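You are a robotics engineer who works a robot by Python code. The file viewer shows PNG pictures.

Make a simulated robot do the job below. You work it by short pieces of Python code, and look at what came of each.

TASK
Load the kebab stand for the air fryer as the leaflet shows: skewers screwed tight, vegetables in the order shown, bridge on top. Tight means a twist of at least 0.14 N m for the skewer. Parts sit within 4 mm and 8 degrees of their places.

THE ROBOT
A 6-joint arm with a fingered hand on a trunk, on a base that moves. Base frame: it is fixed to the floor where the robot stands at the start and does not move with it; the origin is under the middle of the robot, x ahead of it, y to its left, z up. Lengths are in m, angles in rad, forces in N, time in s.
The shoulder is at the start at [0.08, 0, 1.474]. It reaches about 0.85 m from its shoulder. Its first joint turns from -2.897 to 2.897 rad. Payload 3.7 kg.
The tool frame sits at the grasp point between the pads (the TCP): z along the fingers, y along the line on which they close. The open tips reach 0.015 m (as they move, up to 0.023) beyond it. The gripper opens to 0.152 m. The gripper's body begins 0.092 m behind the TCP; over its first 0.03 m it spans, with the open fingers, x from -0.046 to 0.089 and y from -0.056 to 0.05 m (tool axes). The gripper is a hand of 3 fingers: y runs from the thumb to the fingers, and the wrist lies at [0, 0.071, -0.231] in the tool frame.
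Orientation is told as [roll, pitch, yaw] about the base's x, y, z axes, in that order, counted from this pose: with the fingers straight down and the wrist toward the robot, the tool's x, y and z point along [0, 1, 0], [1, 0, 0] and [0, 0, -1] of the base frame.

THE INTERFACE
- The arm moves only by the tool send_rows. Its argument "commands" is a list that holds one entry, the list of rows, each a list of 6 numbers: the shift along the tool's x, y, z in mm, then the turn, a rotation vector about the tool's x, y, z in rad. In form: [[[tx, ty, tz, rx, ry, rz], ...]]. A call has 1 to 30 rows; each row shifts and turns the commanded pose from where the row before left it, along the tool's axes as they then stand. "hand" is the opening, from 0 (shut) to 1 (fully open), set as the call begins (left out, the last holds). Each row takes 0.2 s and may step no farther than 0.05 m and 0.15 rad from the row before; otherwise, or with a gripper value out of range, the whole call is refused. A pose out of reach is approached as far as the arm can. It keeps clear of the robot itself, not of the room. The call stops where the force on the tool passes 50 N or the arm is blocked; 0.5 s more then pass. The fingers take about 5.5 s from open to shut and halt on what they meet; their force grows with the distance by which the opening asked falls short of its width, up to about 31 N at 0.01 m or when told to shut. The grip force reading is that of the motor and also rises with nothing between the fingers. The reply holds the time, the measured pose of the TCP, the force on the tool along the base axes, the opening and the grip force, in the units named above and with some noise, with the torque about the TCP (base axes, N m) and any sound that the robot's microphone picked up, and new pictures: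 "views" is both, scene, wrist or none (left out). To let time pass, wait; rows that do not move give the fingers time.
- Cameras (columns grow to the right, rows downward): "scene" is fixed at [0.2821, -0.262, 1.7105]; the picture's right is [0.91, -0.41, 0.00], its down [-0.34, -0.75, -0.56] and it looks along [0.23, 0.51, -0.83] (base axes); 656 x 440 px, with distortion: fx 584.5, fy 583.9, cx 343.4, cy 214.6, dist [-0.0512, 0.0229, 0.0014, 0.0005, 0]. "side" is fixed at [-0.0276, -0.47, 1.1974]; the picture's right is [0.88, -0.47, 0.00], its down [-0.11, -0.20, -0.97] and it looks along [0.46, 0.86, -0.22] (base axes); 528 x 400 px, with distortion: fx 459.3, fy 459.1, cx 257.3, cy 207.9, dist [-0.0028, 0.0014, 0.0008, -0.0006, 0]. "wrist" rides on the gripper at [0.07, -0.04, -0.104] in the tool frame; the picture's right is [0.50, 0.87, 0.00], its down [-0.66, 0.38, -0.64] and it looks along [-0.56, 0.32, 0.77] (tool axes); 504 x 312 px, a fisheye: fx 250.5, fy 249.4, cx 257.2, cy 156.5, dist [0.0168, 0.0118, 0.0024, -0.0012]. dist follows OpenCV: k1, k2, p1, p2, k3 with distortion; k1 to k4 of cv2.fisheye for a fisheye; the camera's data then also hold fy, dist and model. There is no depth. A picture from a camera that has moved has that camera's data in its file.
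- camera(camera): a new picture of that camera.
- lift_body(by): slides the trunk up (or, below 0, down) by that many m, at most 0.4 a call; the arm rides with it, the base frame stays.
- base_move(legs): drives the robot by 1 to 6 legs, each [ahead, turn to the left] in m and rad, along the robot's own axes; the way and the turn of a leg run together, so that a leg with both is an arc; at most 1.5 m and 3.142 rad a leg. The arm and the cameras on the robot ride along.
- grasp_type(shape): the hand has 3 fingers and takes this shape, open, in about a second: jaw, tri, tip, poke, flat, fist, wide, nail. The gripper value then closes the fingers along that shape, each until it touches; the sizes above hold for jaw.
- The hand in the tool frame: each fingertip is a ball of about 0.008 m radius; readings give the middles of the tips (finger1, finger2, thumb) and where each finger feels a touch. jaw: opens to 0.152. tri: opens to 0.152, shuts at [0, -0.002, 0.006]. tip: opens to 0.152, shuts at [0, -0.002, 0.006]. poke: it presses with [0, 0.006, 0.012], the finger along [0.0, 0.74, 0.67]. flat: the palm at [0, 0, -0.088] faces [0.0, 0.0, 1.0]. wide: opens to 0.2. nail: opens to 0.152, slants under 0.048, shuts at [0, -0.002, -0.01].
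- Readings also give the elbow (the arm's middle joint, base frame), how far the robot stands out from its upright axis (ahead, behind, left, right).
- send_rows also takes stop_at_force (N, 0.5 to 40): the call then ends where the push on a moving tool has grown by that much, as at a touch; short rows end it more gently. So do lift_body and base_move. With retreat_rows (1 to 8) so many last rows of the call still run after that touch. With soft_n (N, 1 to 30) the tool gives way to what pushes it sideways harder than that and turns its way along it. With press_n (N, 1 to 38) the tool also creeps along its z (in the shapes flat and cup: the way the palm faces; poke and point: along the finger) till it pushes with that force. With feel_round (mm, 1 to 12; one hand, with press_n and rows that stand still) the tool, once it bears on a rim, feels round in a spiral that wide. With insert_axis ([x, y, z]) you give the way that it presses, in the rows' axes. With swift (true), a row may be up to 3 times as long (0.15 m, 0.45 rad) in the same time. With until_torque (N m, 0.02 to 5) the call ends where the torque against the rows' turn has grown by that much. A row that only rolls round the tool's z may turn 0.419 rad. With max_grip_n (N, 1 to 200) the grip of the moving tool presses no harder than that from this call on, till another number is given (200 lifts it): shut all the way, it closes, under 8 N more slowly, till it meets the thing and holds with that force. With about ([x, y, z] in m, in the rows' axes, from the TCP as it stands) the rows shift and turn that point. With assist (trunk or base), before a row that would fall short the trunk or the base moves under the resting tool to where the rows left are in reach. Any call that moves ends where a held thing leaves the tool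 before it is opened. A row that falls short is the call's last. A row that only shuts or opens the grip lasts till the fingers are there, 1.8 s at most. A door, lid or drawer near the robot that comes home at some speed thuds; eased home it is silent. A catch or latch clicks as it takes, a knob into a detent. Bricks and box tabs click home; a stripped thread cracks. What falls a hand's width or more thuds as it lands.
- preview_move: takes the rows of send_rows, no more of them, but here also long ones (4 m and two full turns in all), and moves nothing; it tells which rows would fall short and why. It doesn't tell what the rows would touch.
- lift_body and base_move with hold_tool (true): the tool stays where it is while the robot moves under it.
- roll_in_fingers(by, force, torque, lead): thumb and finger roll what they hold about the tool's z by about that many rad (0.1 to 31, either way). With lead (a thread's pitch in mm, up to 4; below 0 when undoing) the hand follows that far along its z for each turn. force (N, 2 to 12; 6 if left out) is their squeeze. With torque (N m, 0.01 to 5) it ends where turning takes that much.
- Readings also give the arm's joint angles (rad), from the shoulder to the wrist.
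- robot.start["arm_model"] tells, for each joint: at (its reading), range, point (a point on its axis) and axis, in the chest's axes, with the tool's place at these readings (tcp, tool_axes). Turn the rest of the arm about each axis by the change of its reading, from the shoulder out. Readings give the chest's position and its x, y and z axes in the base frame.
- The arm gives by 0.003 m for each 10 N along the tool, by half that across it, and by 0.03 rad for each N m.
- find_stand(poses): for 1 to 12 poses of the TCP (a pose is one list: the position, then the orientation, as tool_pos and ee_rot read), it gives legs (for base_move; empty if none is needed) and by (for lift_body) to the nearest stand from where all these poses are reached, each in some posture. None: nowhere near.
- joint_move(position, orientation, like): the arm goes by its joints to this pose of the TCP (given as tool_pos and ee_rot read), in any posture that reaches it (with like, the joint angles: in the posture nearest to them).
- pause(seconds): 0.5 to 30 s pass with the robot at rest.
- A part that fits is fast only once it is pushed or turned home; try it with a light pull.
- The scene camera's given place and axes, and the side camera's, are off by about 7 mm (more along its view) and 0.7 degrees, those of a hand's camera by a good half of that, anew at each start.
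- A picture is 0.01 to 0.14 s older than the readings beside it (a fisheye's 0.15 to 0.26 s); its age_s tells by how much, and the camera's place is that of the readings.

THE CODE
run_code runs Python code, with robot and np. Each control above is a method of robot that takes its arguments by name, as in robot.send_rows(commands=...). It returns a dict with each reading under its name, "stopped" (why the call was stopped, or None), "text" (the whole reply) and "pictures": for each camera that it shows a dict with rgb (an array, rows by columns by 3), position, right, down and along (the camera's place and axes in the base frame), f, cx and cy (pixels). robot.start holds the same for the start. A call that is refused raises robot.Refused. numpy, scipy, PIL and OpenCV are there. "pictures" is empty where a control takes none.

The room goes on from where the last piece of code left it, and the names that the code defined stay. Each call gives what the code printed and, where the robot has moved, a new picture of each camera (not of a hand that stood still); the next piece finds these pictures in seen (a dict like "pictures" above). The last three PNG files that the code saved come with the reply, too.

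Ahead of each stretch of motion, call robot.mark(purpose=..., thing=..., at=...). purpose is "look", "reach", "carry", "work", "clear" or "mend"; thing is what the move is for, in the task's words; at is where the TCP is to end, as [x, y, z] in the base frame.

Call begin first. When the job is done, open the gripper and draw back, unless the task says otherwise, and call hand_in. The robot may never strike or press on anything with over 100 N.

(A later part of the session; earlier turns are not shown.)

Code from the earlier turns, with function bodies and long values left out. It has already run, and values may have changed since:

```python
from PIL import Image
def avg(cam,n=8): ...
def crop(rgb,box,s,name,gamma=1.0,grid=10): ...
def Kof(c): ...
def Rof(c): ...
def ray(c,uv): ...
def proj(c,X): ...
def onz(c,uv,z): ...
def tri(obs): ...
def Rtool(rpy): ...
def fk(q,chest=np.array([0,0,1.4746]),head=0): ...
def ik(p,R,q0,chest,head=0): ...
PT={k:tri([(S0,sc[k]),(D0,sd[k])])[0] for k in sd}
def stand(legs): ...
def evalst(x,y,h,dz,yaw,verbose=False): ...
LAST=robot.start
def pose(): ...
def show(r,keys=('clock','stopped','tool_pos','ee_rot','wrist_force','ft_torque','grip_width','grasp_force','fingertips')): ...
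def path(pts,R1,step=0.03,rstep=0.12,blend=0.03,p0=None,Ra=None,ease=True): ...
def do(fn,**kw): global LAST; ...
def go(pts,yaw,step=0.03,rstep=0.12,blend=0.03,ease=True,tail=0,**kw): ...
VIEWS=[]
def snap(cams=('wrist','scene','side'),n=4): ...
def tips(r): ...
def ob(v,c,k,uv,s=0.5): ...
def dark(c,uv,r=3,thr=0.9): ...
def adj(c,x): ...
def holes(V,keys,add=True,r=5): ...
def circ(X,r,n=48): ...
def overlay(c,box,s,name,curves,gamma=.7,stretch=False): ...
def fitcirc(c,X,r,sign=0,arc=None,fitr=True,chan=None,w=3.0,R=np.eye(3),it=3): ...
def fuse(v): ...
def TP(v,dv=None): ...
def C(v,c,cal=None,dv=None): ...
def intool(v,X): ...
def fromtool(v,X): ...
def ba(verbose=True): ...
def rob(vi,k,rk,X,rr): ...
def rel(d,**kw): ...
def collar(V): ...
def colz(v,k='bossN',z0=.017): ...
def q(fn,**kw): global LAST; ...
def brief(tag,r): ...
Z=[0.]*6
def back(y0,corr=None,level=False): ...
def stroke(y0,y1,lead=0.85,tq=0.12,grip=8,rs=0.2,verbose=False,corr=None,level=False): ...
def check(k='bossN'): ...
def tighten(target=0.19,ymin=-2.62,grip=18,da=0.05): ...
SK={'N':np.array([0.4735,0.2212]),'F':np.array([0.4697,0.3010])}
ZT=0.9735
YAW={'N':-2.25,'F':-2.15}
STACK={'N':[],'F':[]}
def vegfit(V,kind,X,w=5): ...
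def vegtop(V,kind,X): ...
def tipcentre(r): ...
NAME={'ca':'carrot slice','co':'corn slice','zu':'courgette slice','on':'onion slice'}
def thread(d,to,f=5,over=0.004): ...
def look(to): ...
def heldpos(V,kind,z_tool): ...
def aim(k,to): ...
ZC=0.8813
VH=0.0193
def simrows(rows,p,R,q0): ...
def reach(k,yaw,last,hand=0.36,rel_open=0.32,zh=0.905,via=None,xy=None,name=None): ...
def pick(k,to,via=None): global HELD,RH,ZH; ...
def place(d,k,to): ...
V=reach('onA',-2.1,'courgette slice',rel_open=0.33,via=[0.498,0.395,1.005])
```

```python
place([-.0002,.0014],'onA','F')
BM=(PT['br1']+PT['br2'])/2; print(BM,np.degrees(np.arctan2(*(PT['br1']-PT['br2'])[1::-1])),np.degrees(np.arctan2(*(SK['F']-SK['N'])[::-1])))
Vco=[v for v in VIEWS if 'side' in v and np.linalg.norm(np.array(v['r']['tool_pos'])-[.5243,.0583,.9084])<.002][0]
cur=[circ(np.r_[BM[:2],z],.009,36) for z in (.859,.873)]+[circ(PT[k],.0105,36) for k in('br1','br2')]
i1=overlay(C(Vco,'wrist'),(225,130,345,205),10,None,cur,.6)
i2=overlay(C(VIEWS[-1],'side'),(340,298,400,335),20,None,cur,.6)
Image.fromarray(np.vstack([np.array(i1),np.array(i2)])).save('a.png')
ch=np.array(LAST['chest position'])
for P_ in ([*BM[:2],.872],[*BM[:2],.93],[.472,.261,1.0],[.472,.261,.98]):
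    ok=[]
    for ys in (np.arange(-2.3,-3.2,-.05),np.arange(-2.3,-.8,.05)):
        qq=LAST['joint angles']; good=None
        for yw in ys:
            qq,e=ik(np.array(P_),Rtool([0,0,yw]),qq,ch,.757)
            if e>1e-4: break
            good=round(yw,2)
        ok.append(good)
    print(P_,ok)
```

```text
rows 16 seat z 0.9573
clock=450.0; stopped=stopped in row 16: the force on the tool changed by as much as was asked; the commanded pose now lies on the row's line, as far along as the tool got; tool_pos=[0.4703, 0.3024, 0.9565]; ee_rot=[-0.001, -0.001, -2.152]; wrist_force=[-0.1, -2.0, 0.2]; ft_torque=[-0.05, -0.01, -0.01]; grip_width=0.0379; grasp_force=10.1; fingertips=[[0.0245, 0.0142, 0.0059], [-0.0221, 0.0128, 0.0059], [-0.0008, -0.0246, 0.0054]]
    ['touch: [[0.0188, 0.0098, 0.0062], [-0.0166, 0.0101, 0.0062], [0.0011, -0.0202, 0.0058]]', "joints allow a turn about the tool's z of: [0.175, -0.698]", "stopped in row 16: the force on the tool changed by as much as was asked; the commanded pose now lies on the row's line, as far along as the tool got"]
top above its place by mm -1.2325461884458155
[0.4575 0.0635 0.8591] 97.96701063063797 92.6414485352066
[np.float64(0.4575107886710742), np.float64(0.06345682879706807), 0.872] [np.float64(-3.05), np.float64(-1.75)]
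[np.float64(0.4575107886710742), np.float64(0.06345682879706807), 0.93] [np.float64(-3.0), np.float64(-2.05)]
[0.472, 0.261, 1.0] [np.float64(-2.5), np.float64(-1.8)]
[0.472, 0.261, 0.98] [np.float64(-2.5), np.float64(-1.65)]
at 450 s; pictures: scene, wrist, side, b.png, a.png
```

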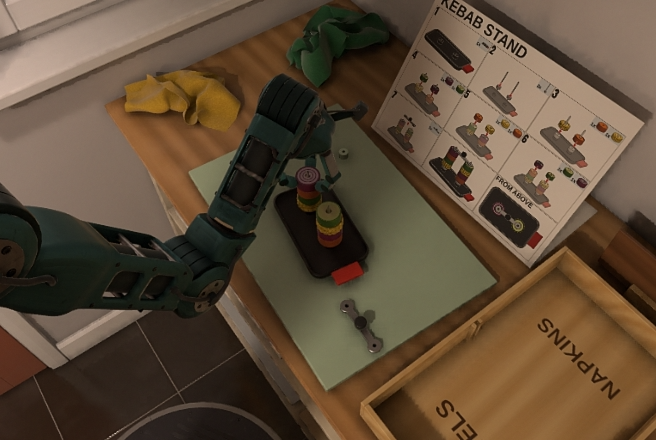

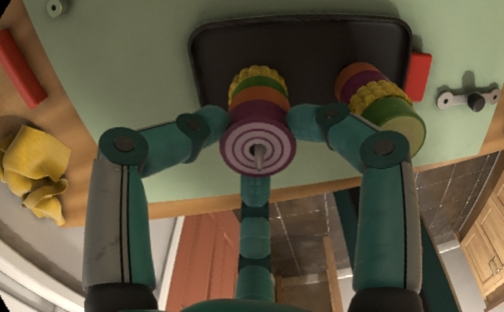

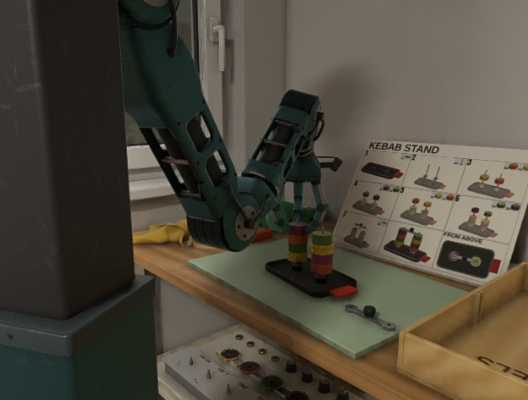

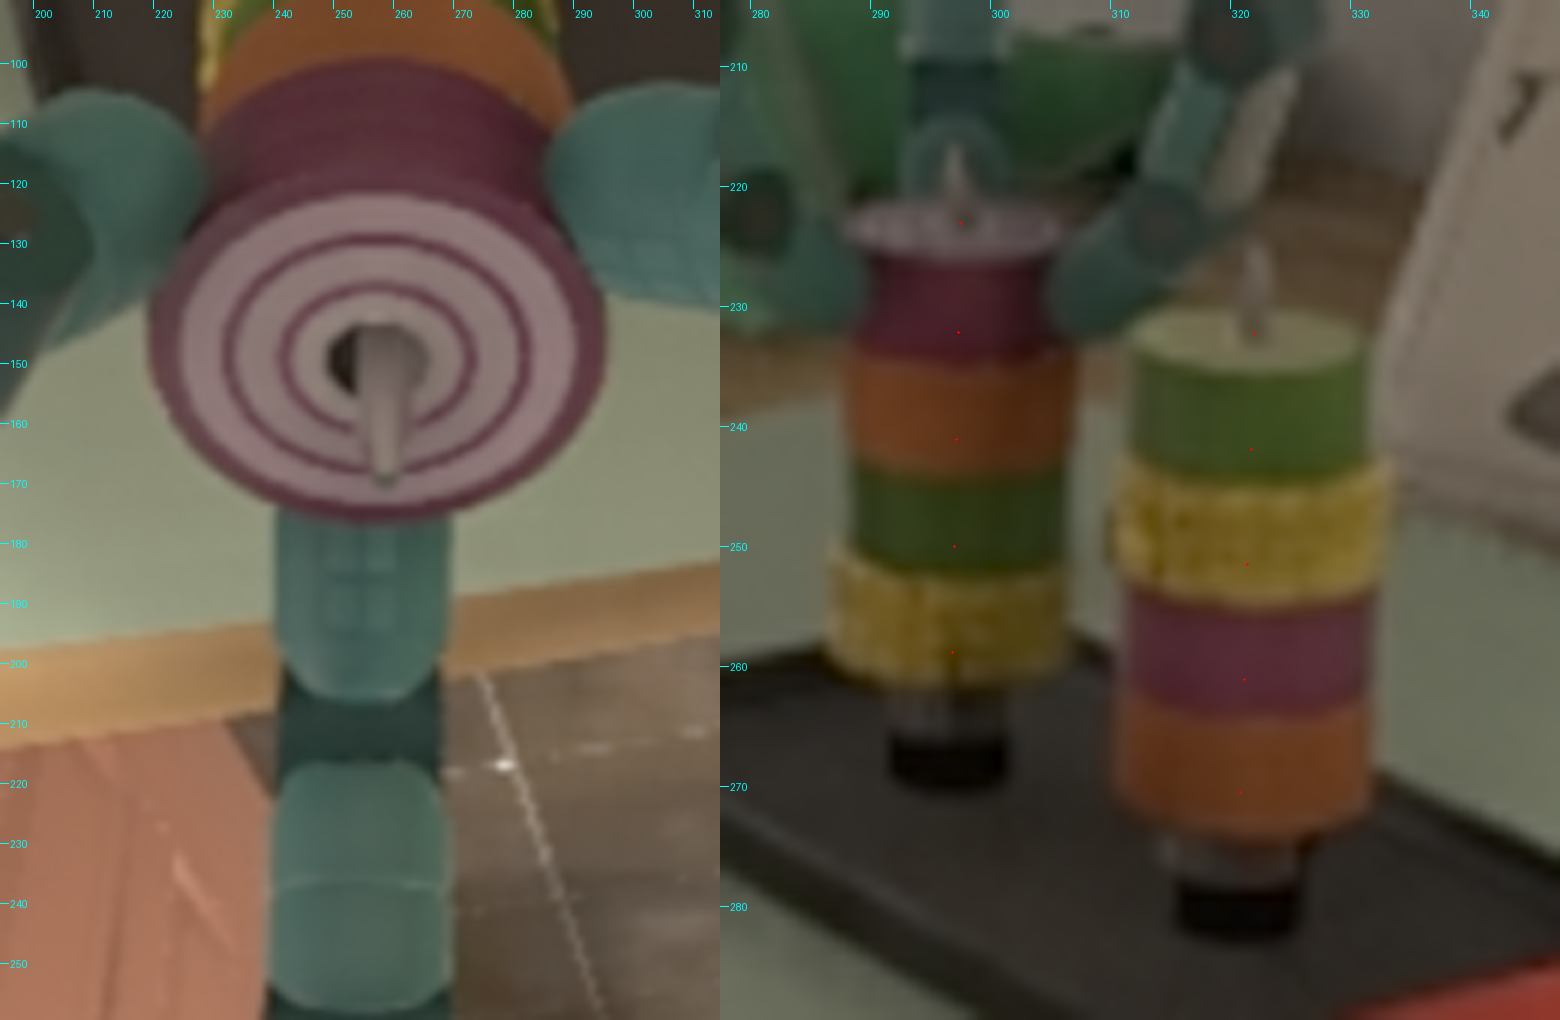

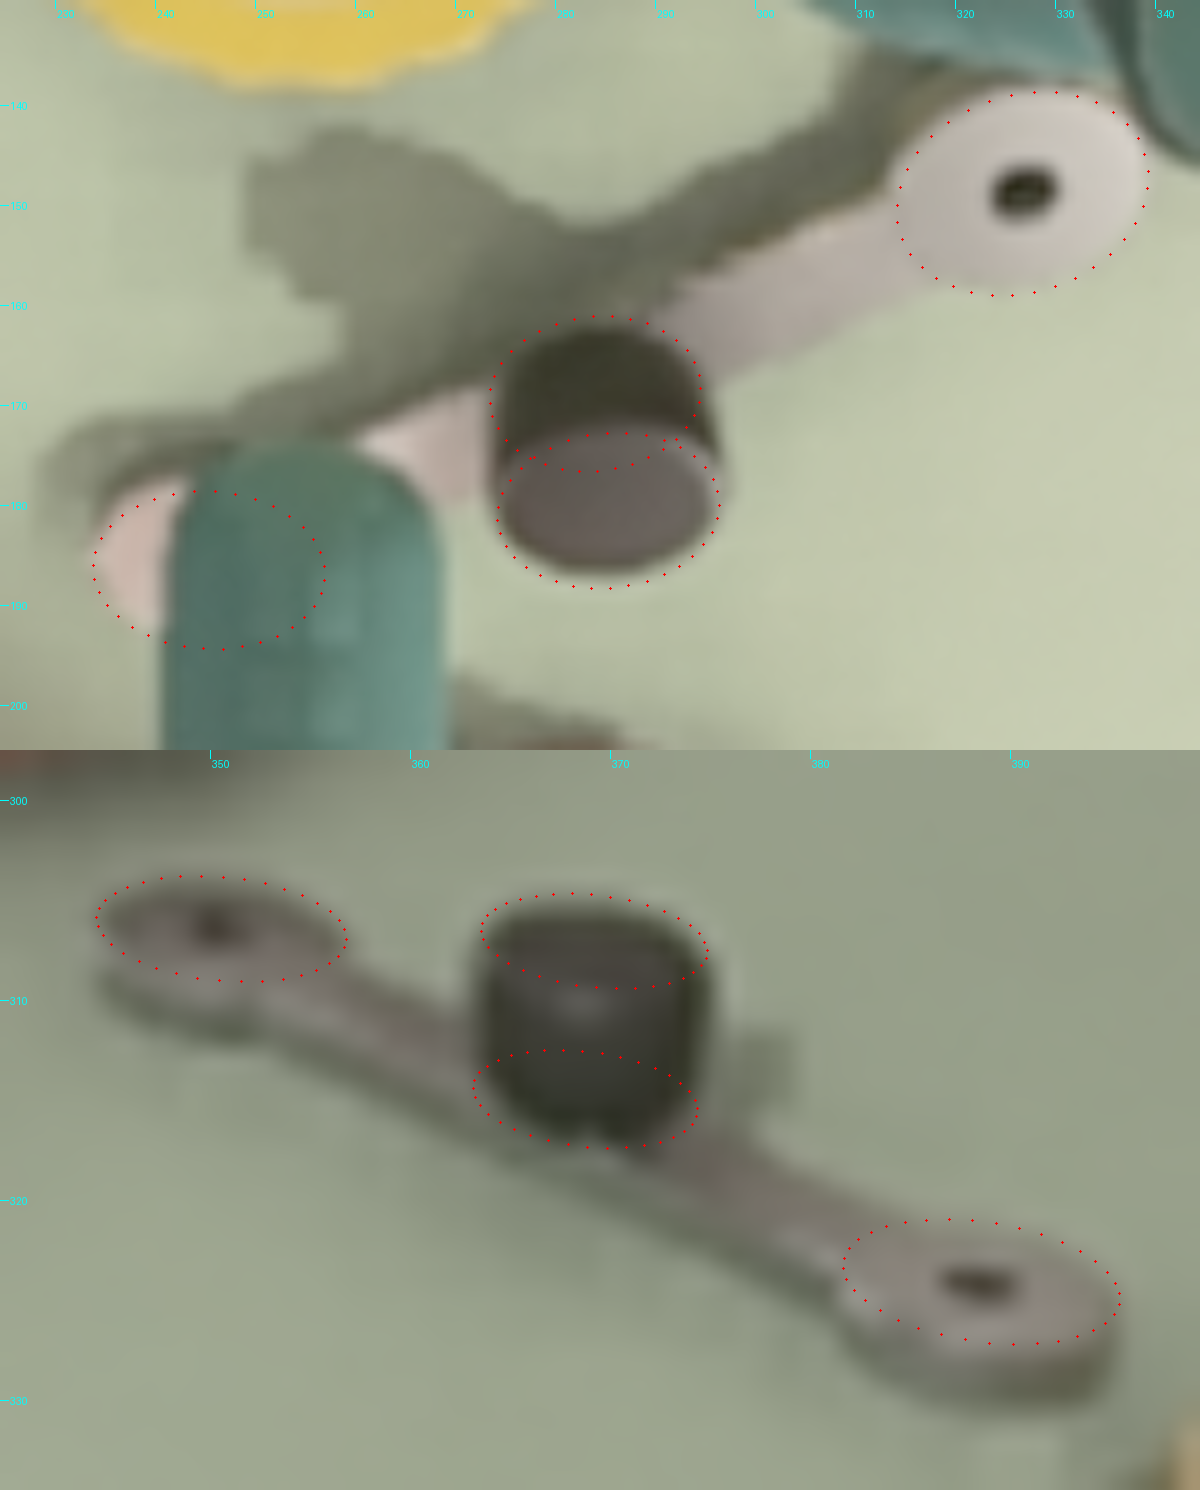

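```python
p,R=pose(); robot.mark(purpose='clear',thing='onion slice',at=[float(p[0]),float(p[1]),1.006])
r=q(robot.send_rows,commands=[[Z]],hand=0.31); brief('open',r)
r=q(robot.lift_body,by=0.05); brief('lift',r)
x,y=BM[:2]; robot.mark(purpose='reach',thing='bridge',at=[float(x),float(y),0.873])
rows=path([[0.466,0.145,1.003],[x,y,0.945],[x,y,0.9]],Rtool([0,0,-1.97]),step=0.028,blend=0.03)
t=robot.preview_move(commands=[rows])['text']; print(t)
if t.startswith('every'):
    r=q(robot.send_rows,commands=[rows],hand=0.21); brief('hover',r)
    V=snap(n=6); c=C(V,'wrist'); overlay(c,(150,60,360,190),7,'a.png',cur,.6)
else: simrows(rows,*pose(),LAST['joint angles'])
```

```text
open 451.3 [0.4705, 0.3028, 0.956] [-0.001, 0.001, -2.152] F [0.1, -0.5, -0.2] T [0.0, 0.03, 0.0] w 0.0467 0.1  ['mean force: [-0.52, -0.97, 0.65]']
lift 452.5 [0.4709, 0.3034, 1.0054] [-0.001, -0.001, -2.152] F [0.5, -1.3, 0.0] T [0.01, 0.0, 0.01] w 0.0472 0.0  
every row is in reach
fingertips at the last pose, as now bent (base frame): [[0.477, 0.038, 0.894], [0.427, 0.059, 0.894], [0.471, 0.093, 0.894]]
hover 455.5 [0.4569, 0.0637, 0.8985] [-0.001, -0.003, -1.967] F [-0.2, 0.5, -0.3] T [-0.01, 0.02, -0.01] w 0.033 0.2
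at 456 s; pictures: scene, wrist, side, a.png
```

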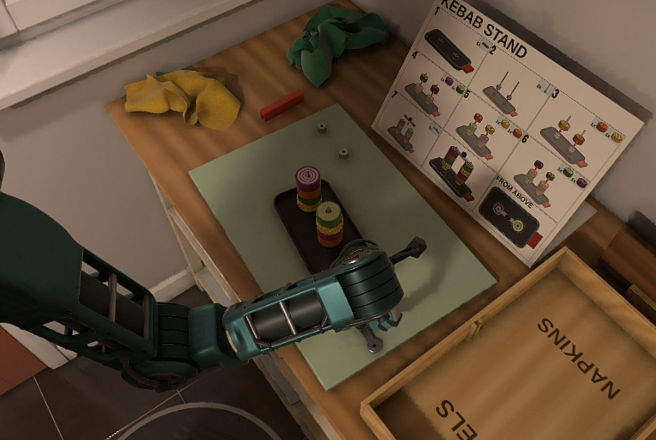

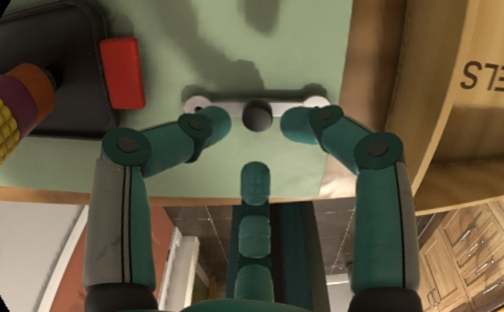

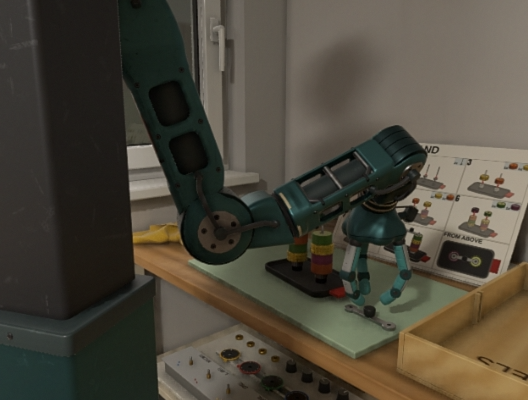

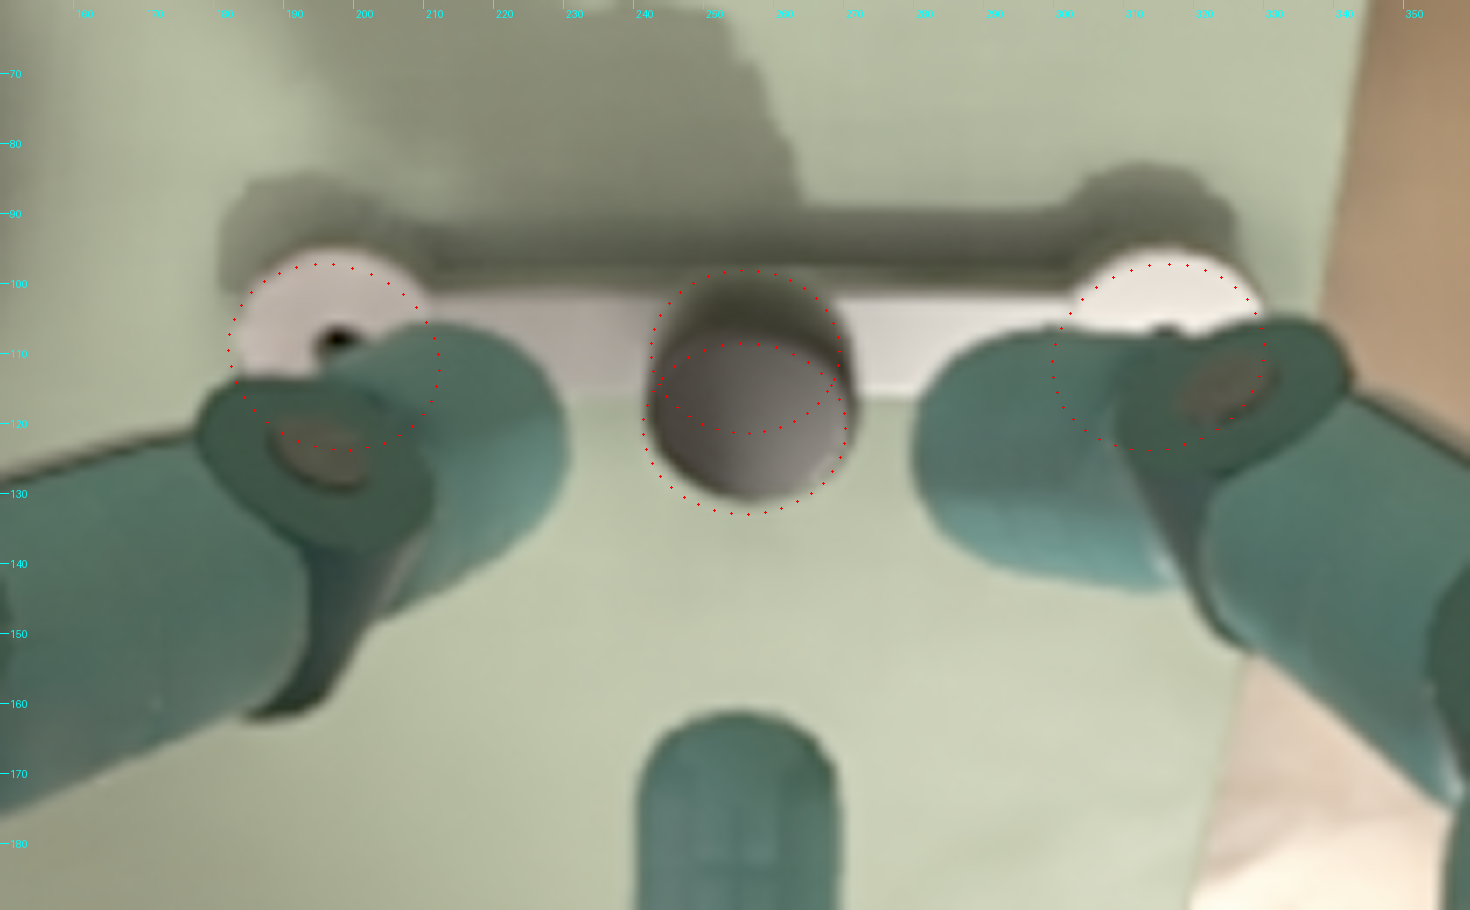

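```python
h1=onz(c,(197.7,108.8),.859); h2=onz(c,(315.6,108.8),.859); print(h1,h2,np.linalg.norm(h1-h2),np.degrees(np.arctan2(*(h1-h2)[1::-1])))
d=(h1+h2)/2-TP(V)[0]; print(d)
p,R=pose(); dz=0.8728-TP(V)[0][2]
r=go([p+[d[0]*.85,d[1],-.012],p+[d[0]*.85,d[1],dz]],None,step=.006,blend=.005,stop_at_force=3)
V=snap(n=4); c=C(V,'wrist'); print(TP(V)[0]); overlay(c,(150,80,360,200),7,'a.png',cur,.6)
if 0.8705<TP(V)[0][2]<0.8748:
    r=do(robot.send_rows,commands=[[Z]],hand=0,max_grip_n=12)
    V=snap(n=6); c=C(V,'wrist'); overlay(c,(150,80,360,200),7,'b.png',cur,.6); print(TP(V)[0],tipcentre(r))
overlay(C(V,'side'),(335,285,405,335),18,'c.png',cur+[tips(r)],.6)
```

```text
[0.4537 0.1027 0.859 ] [0.4647 0.0239 0.859 ] 0.0796192837442607 97.95993565558683
[ 0.0016 -0.0002 -0.0396]
clock=457.3; stopped=None; tool_pos=[0.4606, 0.0631, 0.8763]; ee_rot=[0.001, -0.003, -1.967]; wrist_force=[-0.8, 0.3, -0.5]; ft_torque=[0.02, 0.02, 0.02]; grip_width=0.033; grasp_force=0.1; fingertips=[[0.0207, 0.012, 0.0053], [-0.0207, 0.0123, 0.0057], [0.0002, -0.0239, 0.0066]]
    ["joints allow a turn about the tool's z of: [1.047, -0.349]"]
[0.46   0.0633 0.8759]
at 457 s; pictures: scene, wrist, side, a.png, c.png
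```

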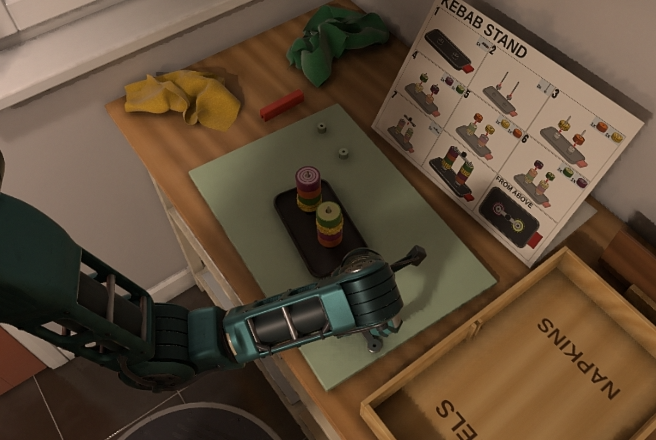

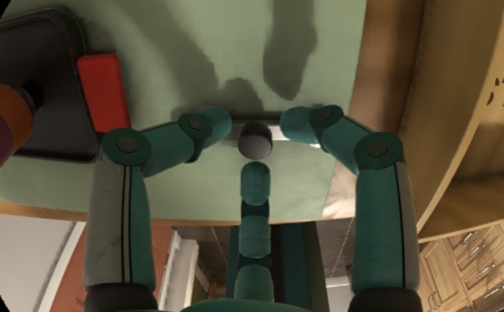

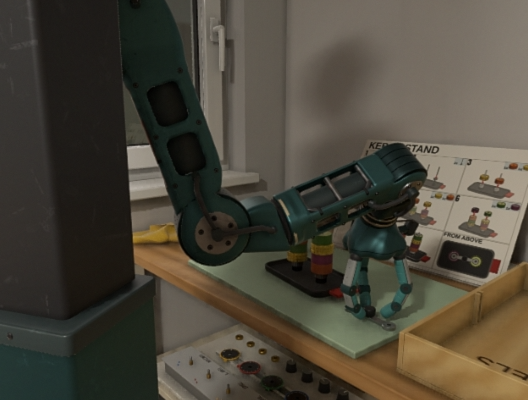

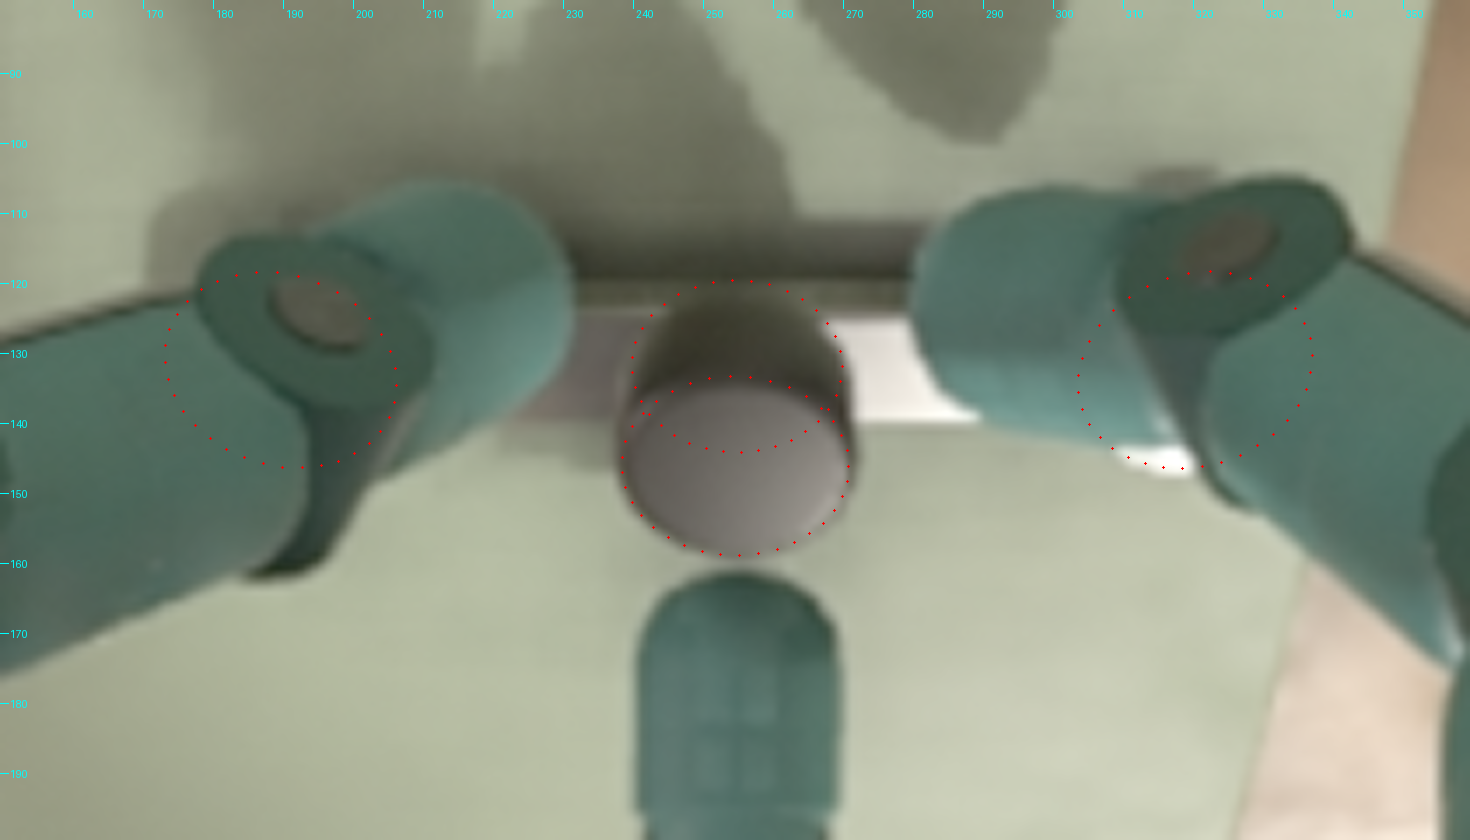

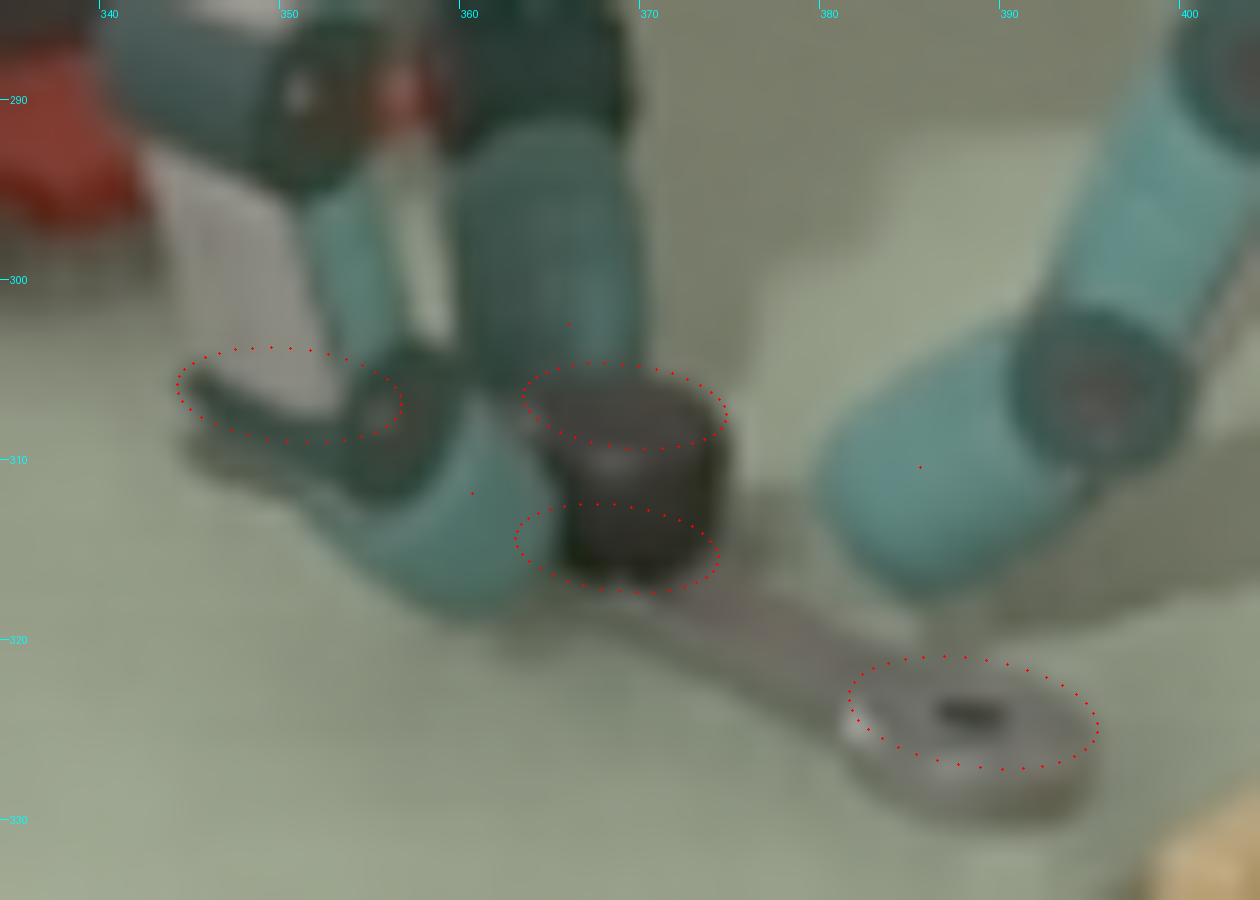

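```python
r=rel([-.0015,0,-.0025],step=.0012,ease=False,stop_at_force=3)
V=snap(n=4); c=C(V,'wrist'); print(TP(V)[0]); overlay(c,(150,80,360,200),7,'a.png',cur,.6)
if 0.8700<TP(V)[0][2]<0.8752:
    r=do(robot.send_rows,commands=[[Z]],hand=0,max_grip_n=12)
    V=snap(n=6); c=C(V,'wrist'); overlay(c,(150,80,360,200),7,'b.png',cur,.6); print(TP(V)[0],tipcentre(r))
overlay(C(V,'side'),(335,285,405,335),18,'c.png',cur+[tips(r)],.6)
```

```text
clock=458.1; stopped=None; tool_pos=[0.4588, 0.0648, 0.8718]; ee_rot=[-0.001, -0.003, -1.967]; wrist_force=[0.0, 0.2, 1.1]; ft_torque=[0.01, 0.0, 0.03]; grip_width=0.033; grasp_force=0.1; fingertips=[[0.0207, 0.012, 0.0053], [-0.0207, 0.0123, 0.0057], [0.0002, -0.0239, 0.0066]]
    ["joints allow a turn about the tool's z of: [1.047, -0.349]"]
[0.4583 0.0644 0.8718]
clock=459.8; stopped=None; tool_pos=[0.459, 0.0648, 0.8719]; ee_rot=[0.001, -0.003, -1.967]; wrist_force=[0.1, 0.4, 0.8]; ft_torque=[0.0, -0.01, 0.05]; grip_width=0.0175; grasp_force=11.3; fingertips=[[0.0145, 0.0083, 0.0054], [-0.0154, 0.0085, 0.0062], [0.0002, -0.0129, 0.0051]]
    ['mean force: [0.06, 0.0, 0.23]', 'touch: [[0.0092, 0.0093, 0.01], [-0.0098, 0.0069, 0.0055], [-0.0002, -0.0067, 0.0052]]', "joints allow a turn about the tool's z of: [1.047, -0.349]"]
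[0.4585 0.0645 0.8718] [-0.0005  0.0028]
at 460 s; pictures: scene, wrist, side, a.png, b.png, c.png
```

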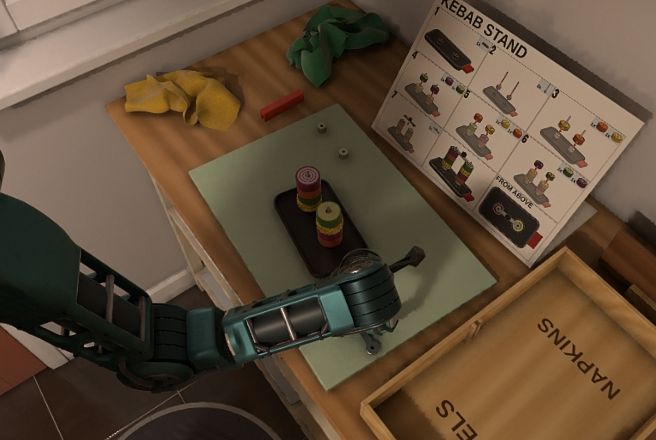

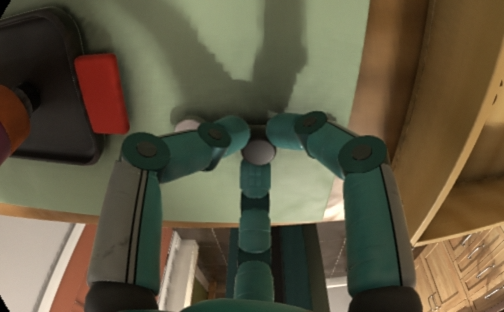

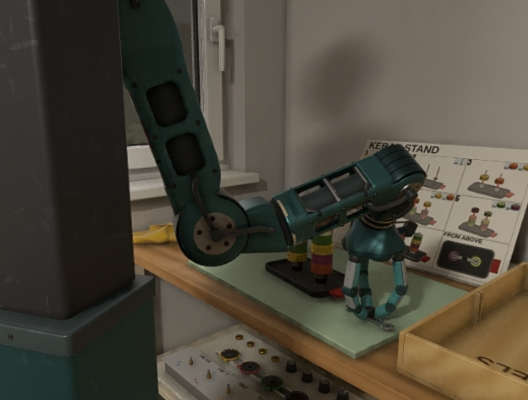

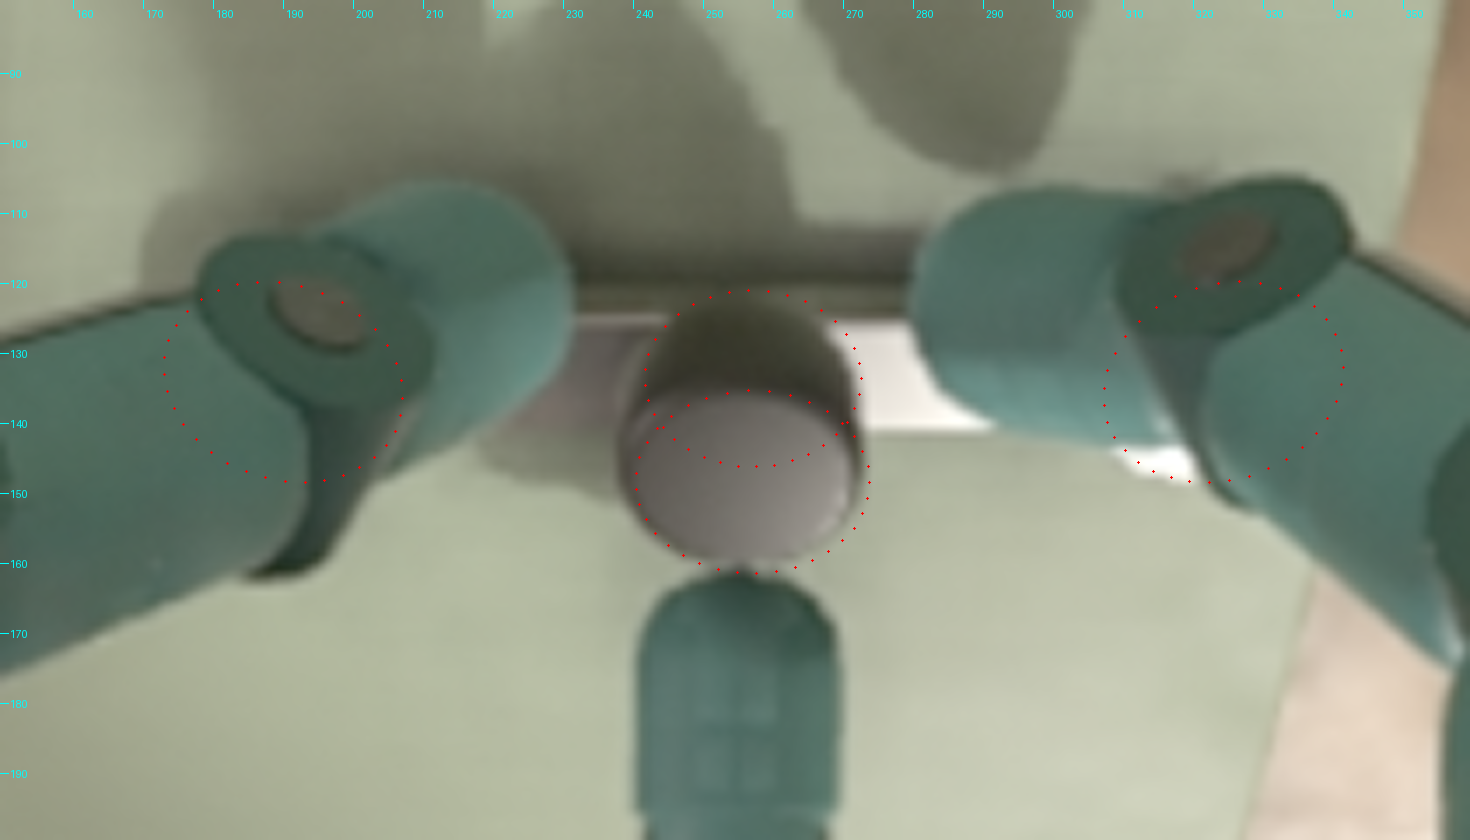

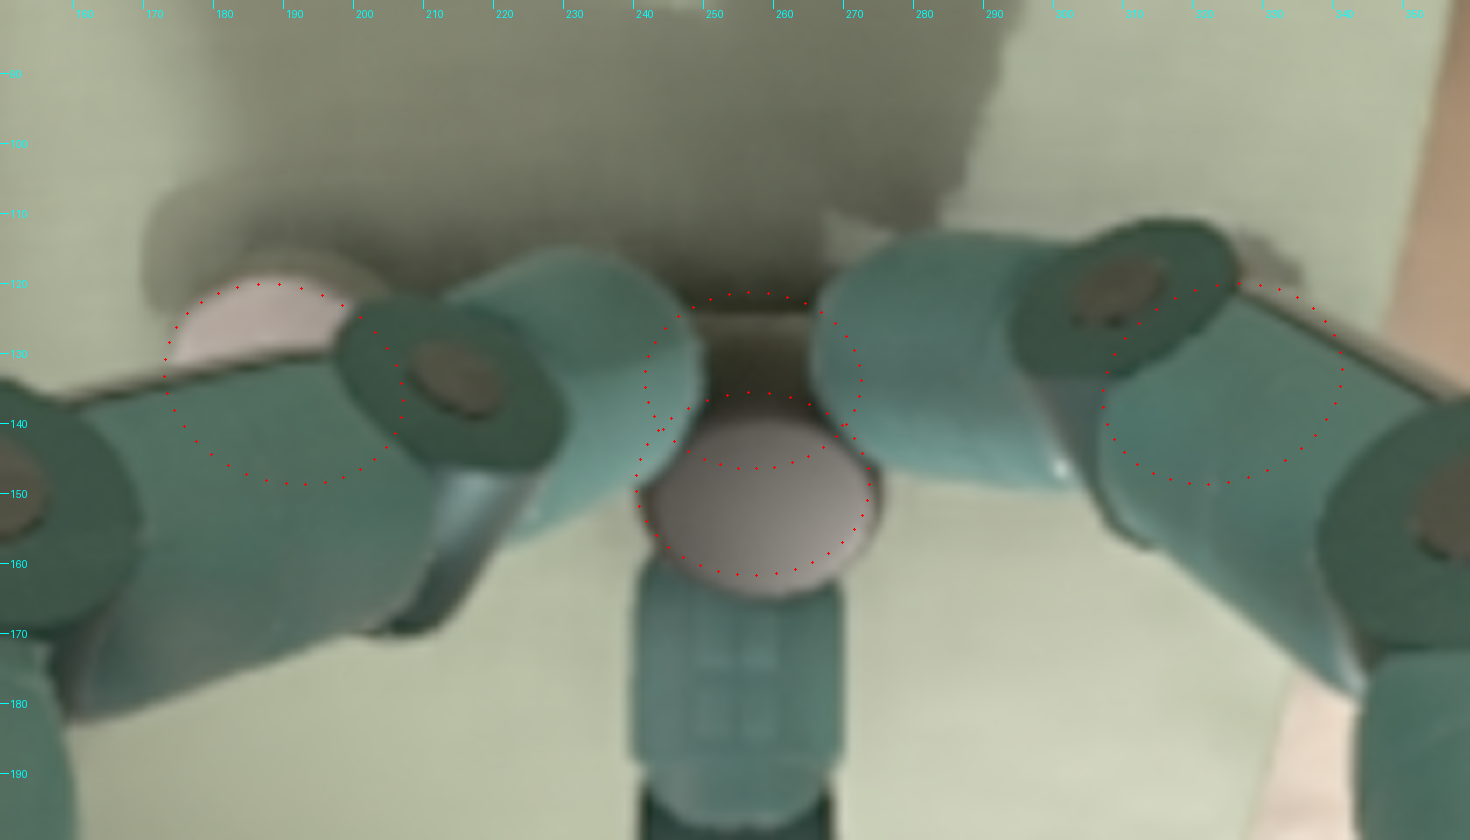

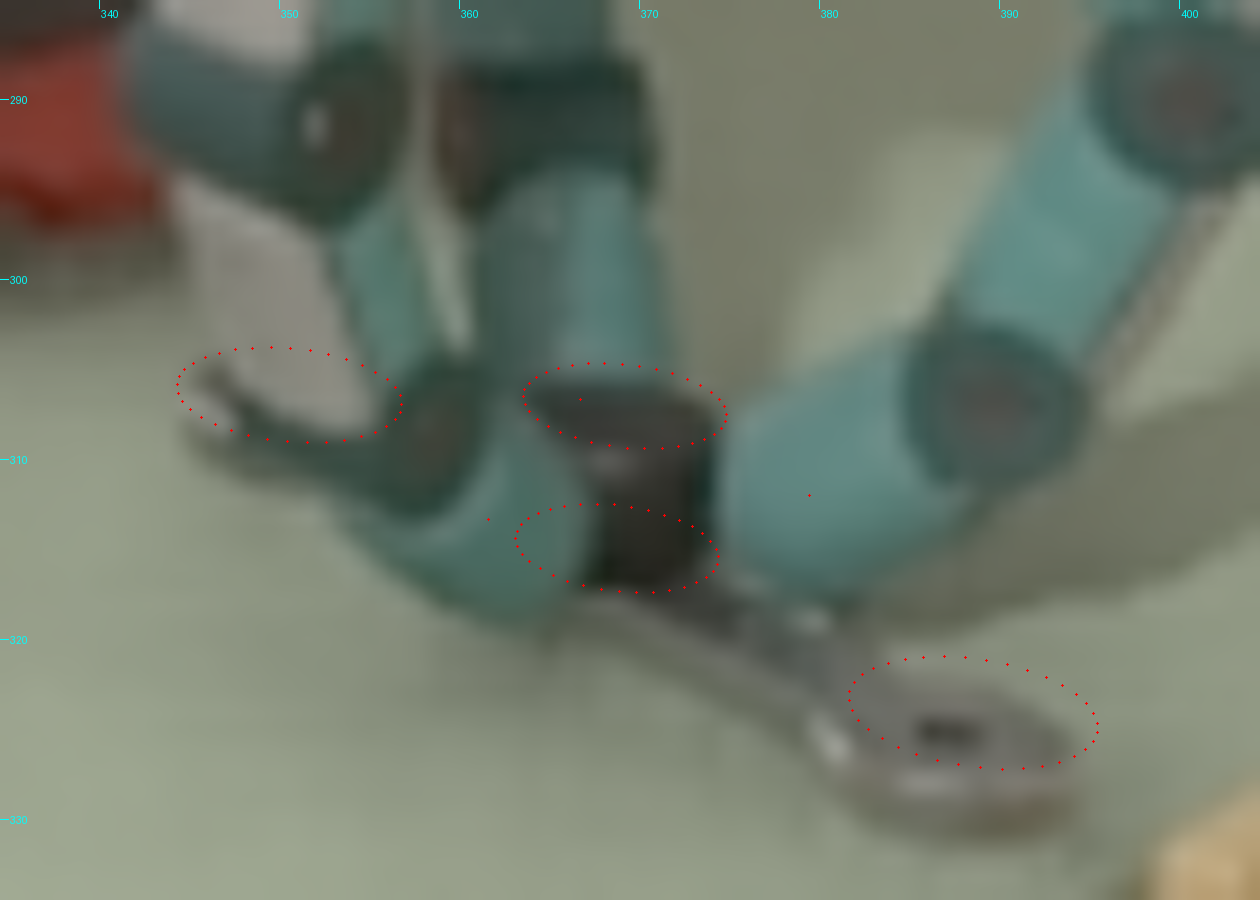

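```python
Vg=V
robot.mark(purpose='carry',thing='bridge',at=[0.4736,0.2632,0.979])
p,R=pose()
rows=path([p+[0,0,.07],[0.464,0.12,1.014],[0.4736,0.2632,1.014],[0.4736,0.2632,1.004]],Rtool([0,0,-2.01]),step=.024,blend=[.03,.03,.005])
t=robot.preview_move(commands=[rows])['text']; print(t)
assert t.startswith('every')
r=do(robot.send_rows,commands=[rows])
V=snap(n=10); print(TP(V)[0],tipcentre(r))
ZV=0.958
tg=[[np.r_[SK[t],z] for z in (ZV,ZT,.98,.99,1.0)] for t in 'NF']
overlay(C(V,'wrist'),(150,60,360,190),7,'a.png',tg,.6)
overlay(C(V,'side'),(280,190,345,245),20,'b.png',tg,.6)
overlay(C(V,'scene'),(290,150,355,225),16,'c.png',tg,.6)
```

```text
every row is in reach
fingertips at the last pose, as now bent (base frame): [[0.482, 0.248, 0.998], [0.456, 0.26, 0.998], [0.479, 0.273, 0.999]]
clock=463.3; stopped=None; tool_pos=[0.4742, 0.2621, 1.0044]; ee_rot=[-0.001, 0.002, -2.012]; wrist_force=[-1.3, -0.2, -0.5]; ft_torque=[0.0, 0.04, -0.03]; grip_width=0.0155; grasp_force=12.7; fingertips=[[0.013, 0.0085, 0.0057], [-0.0154, 0.0085, 0.0062], [0.0002, -0.0129, 0.0051]]
    ['touch: [[0.008, 0.0057, 0.0077], [-0.0106, 0.0076, 0.0073], [0.0001, -0.0078, 0.0062]]', "joints allow a turn about the tool's z of: [0.524, -0.524]"]
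[0.4739 0.2619 1.004 ] [-0.0012  0.0024]
at 463 s; pictures: scene, wrist, side, a.png, b.png, c.png
```

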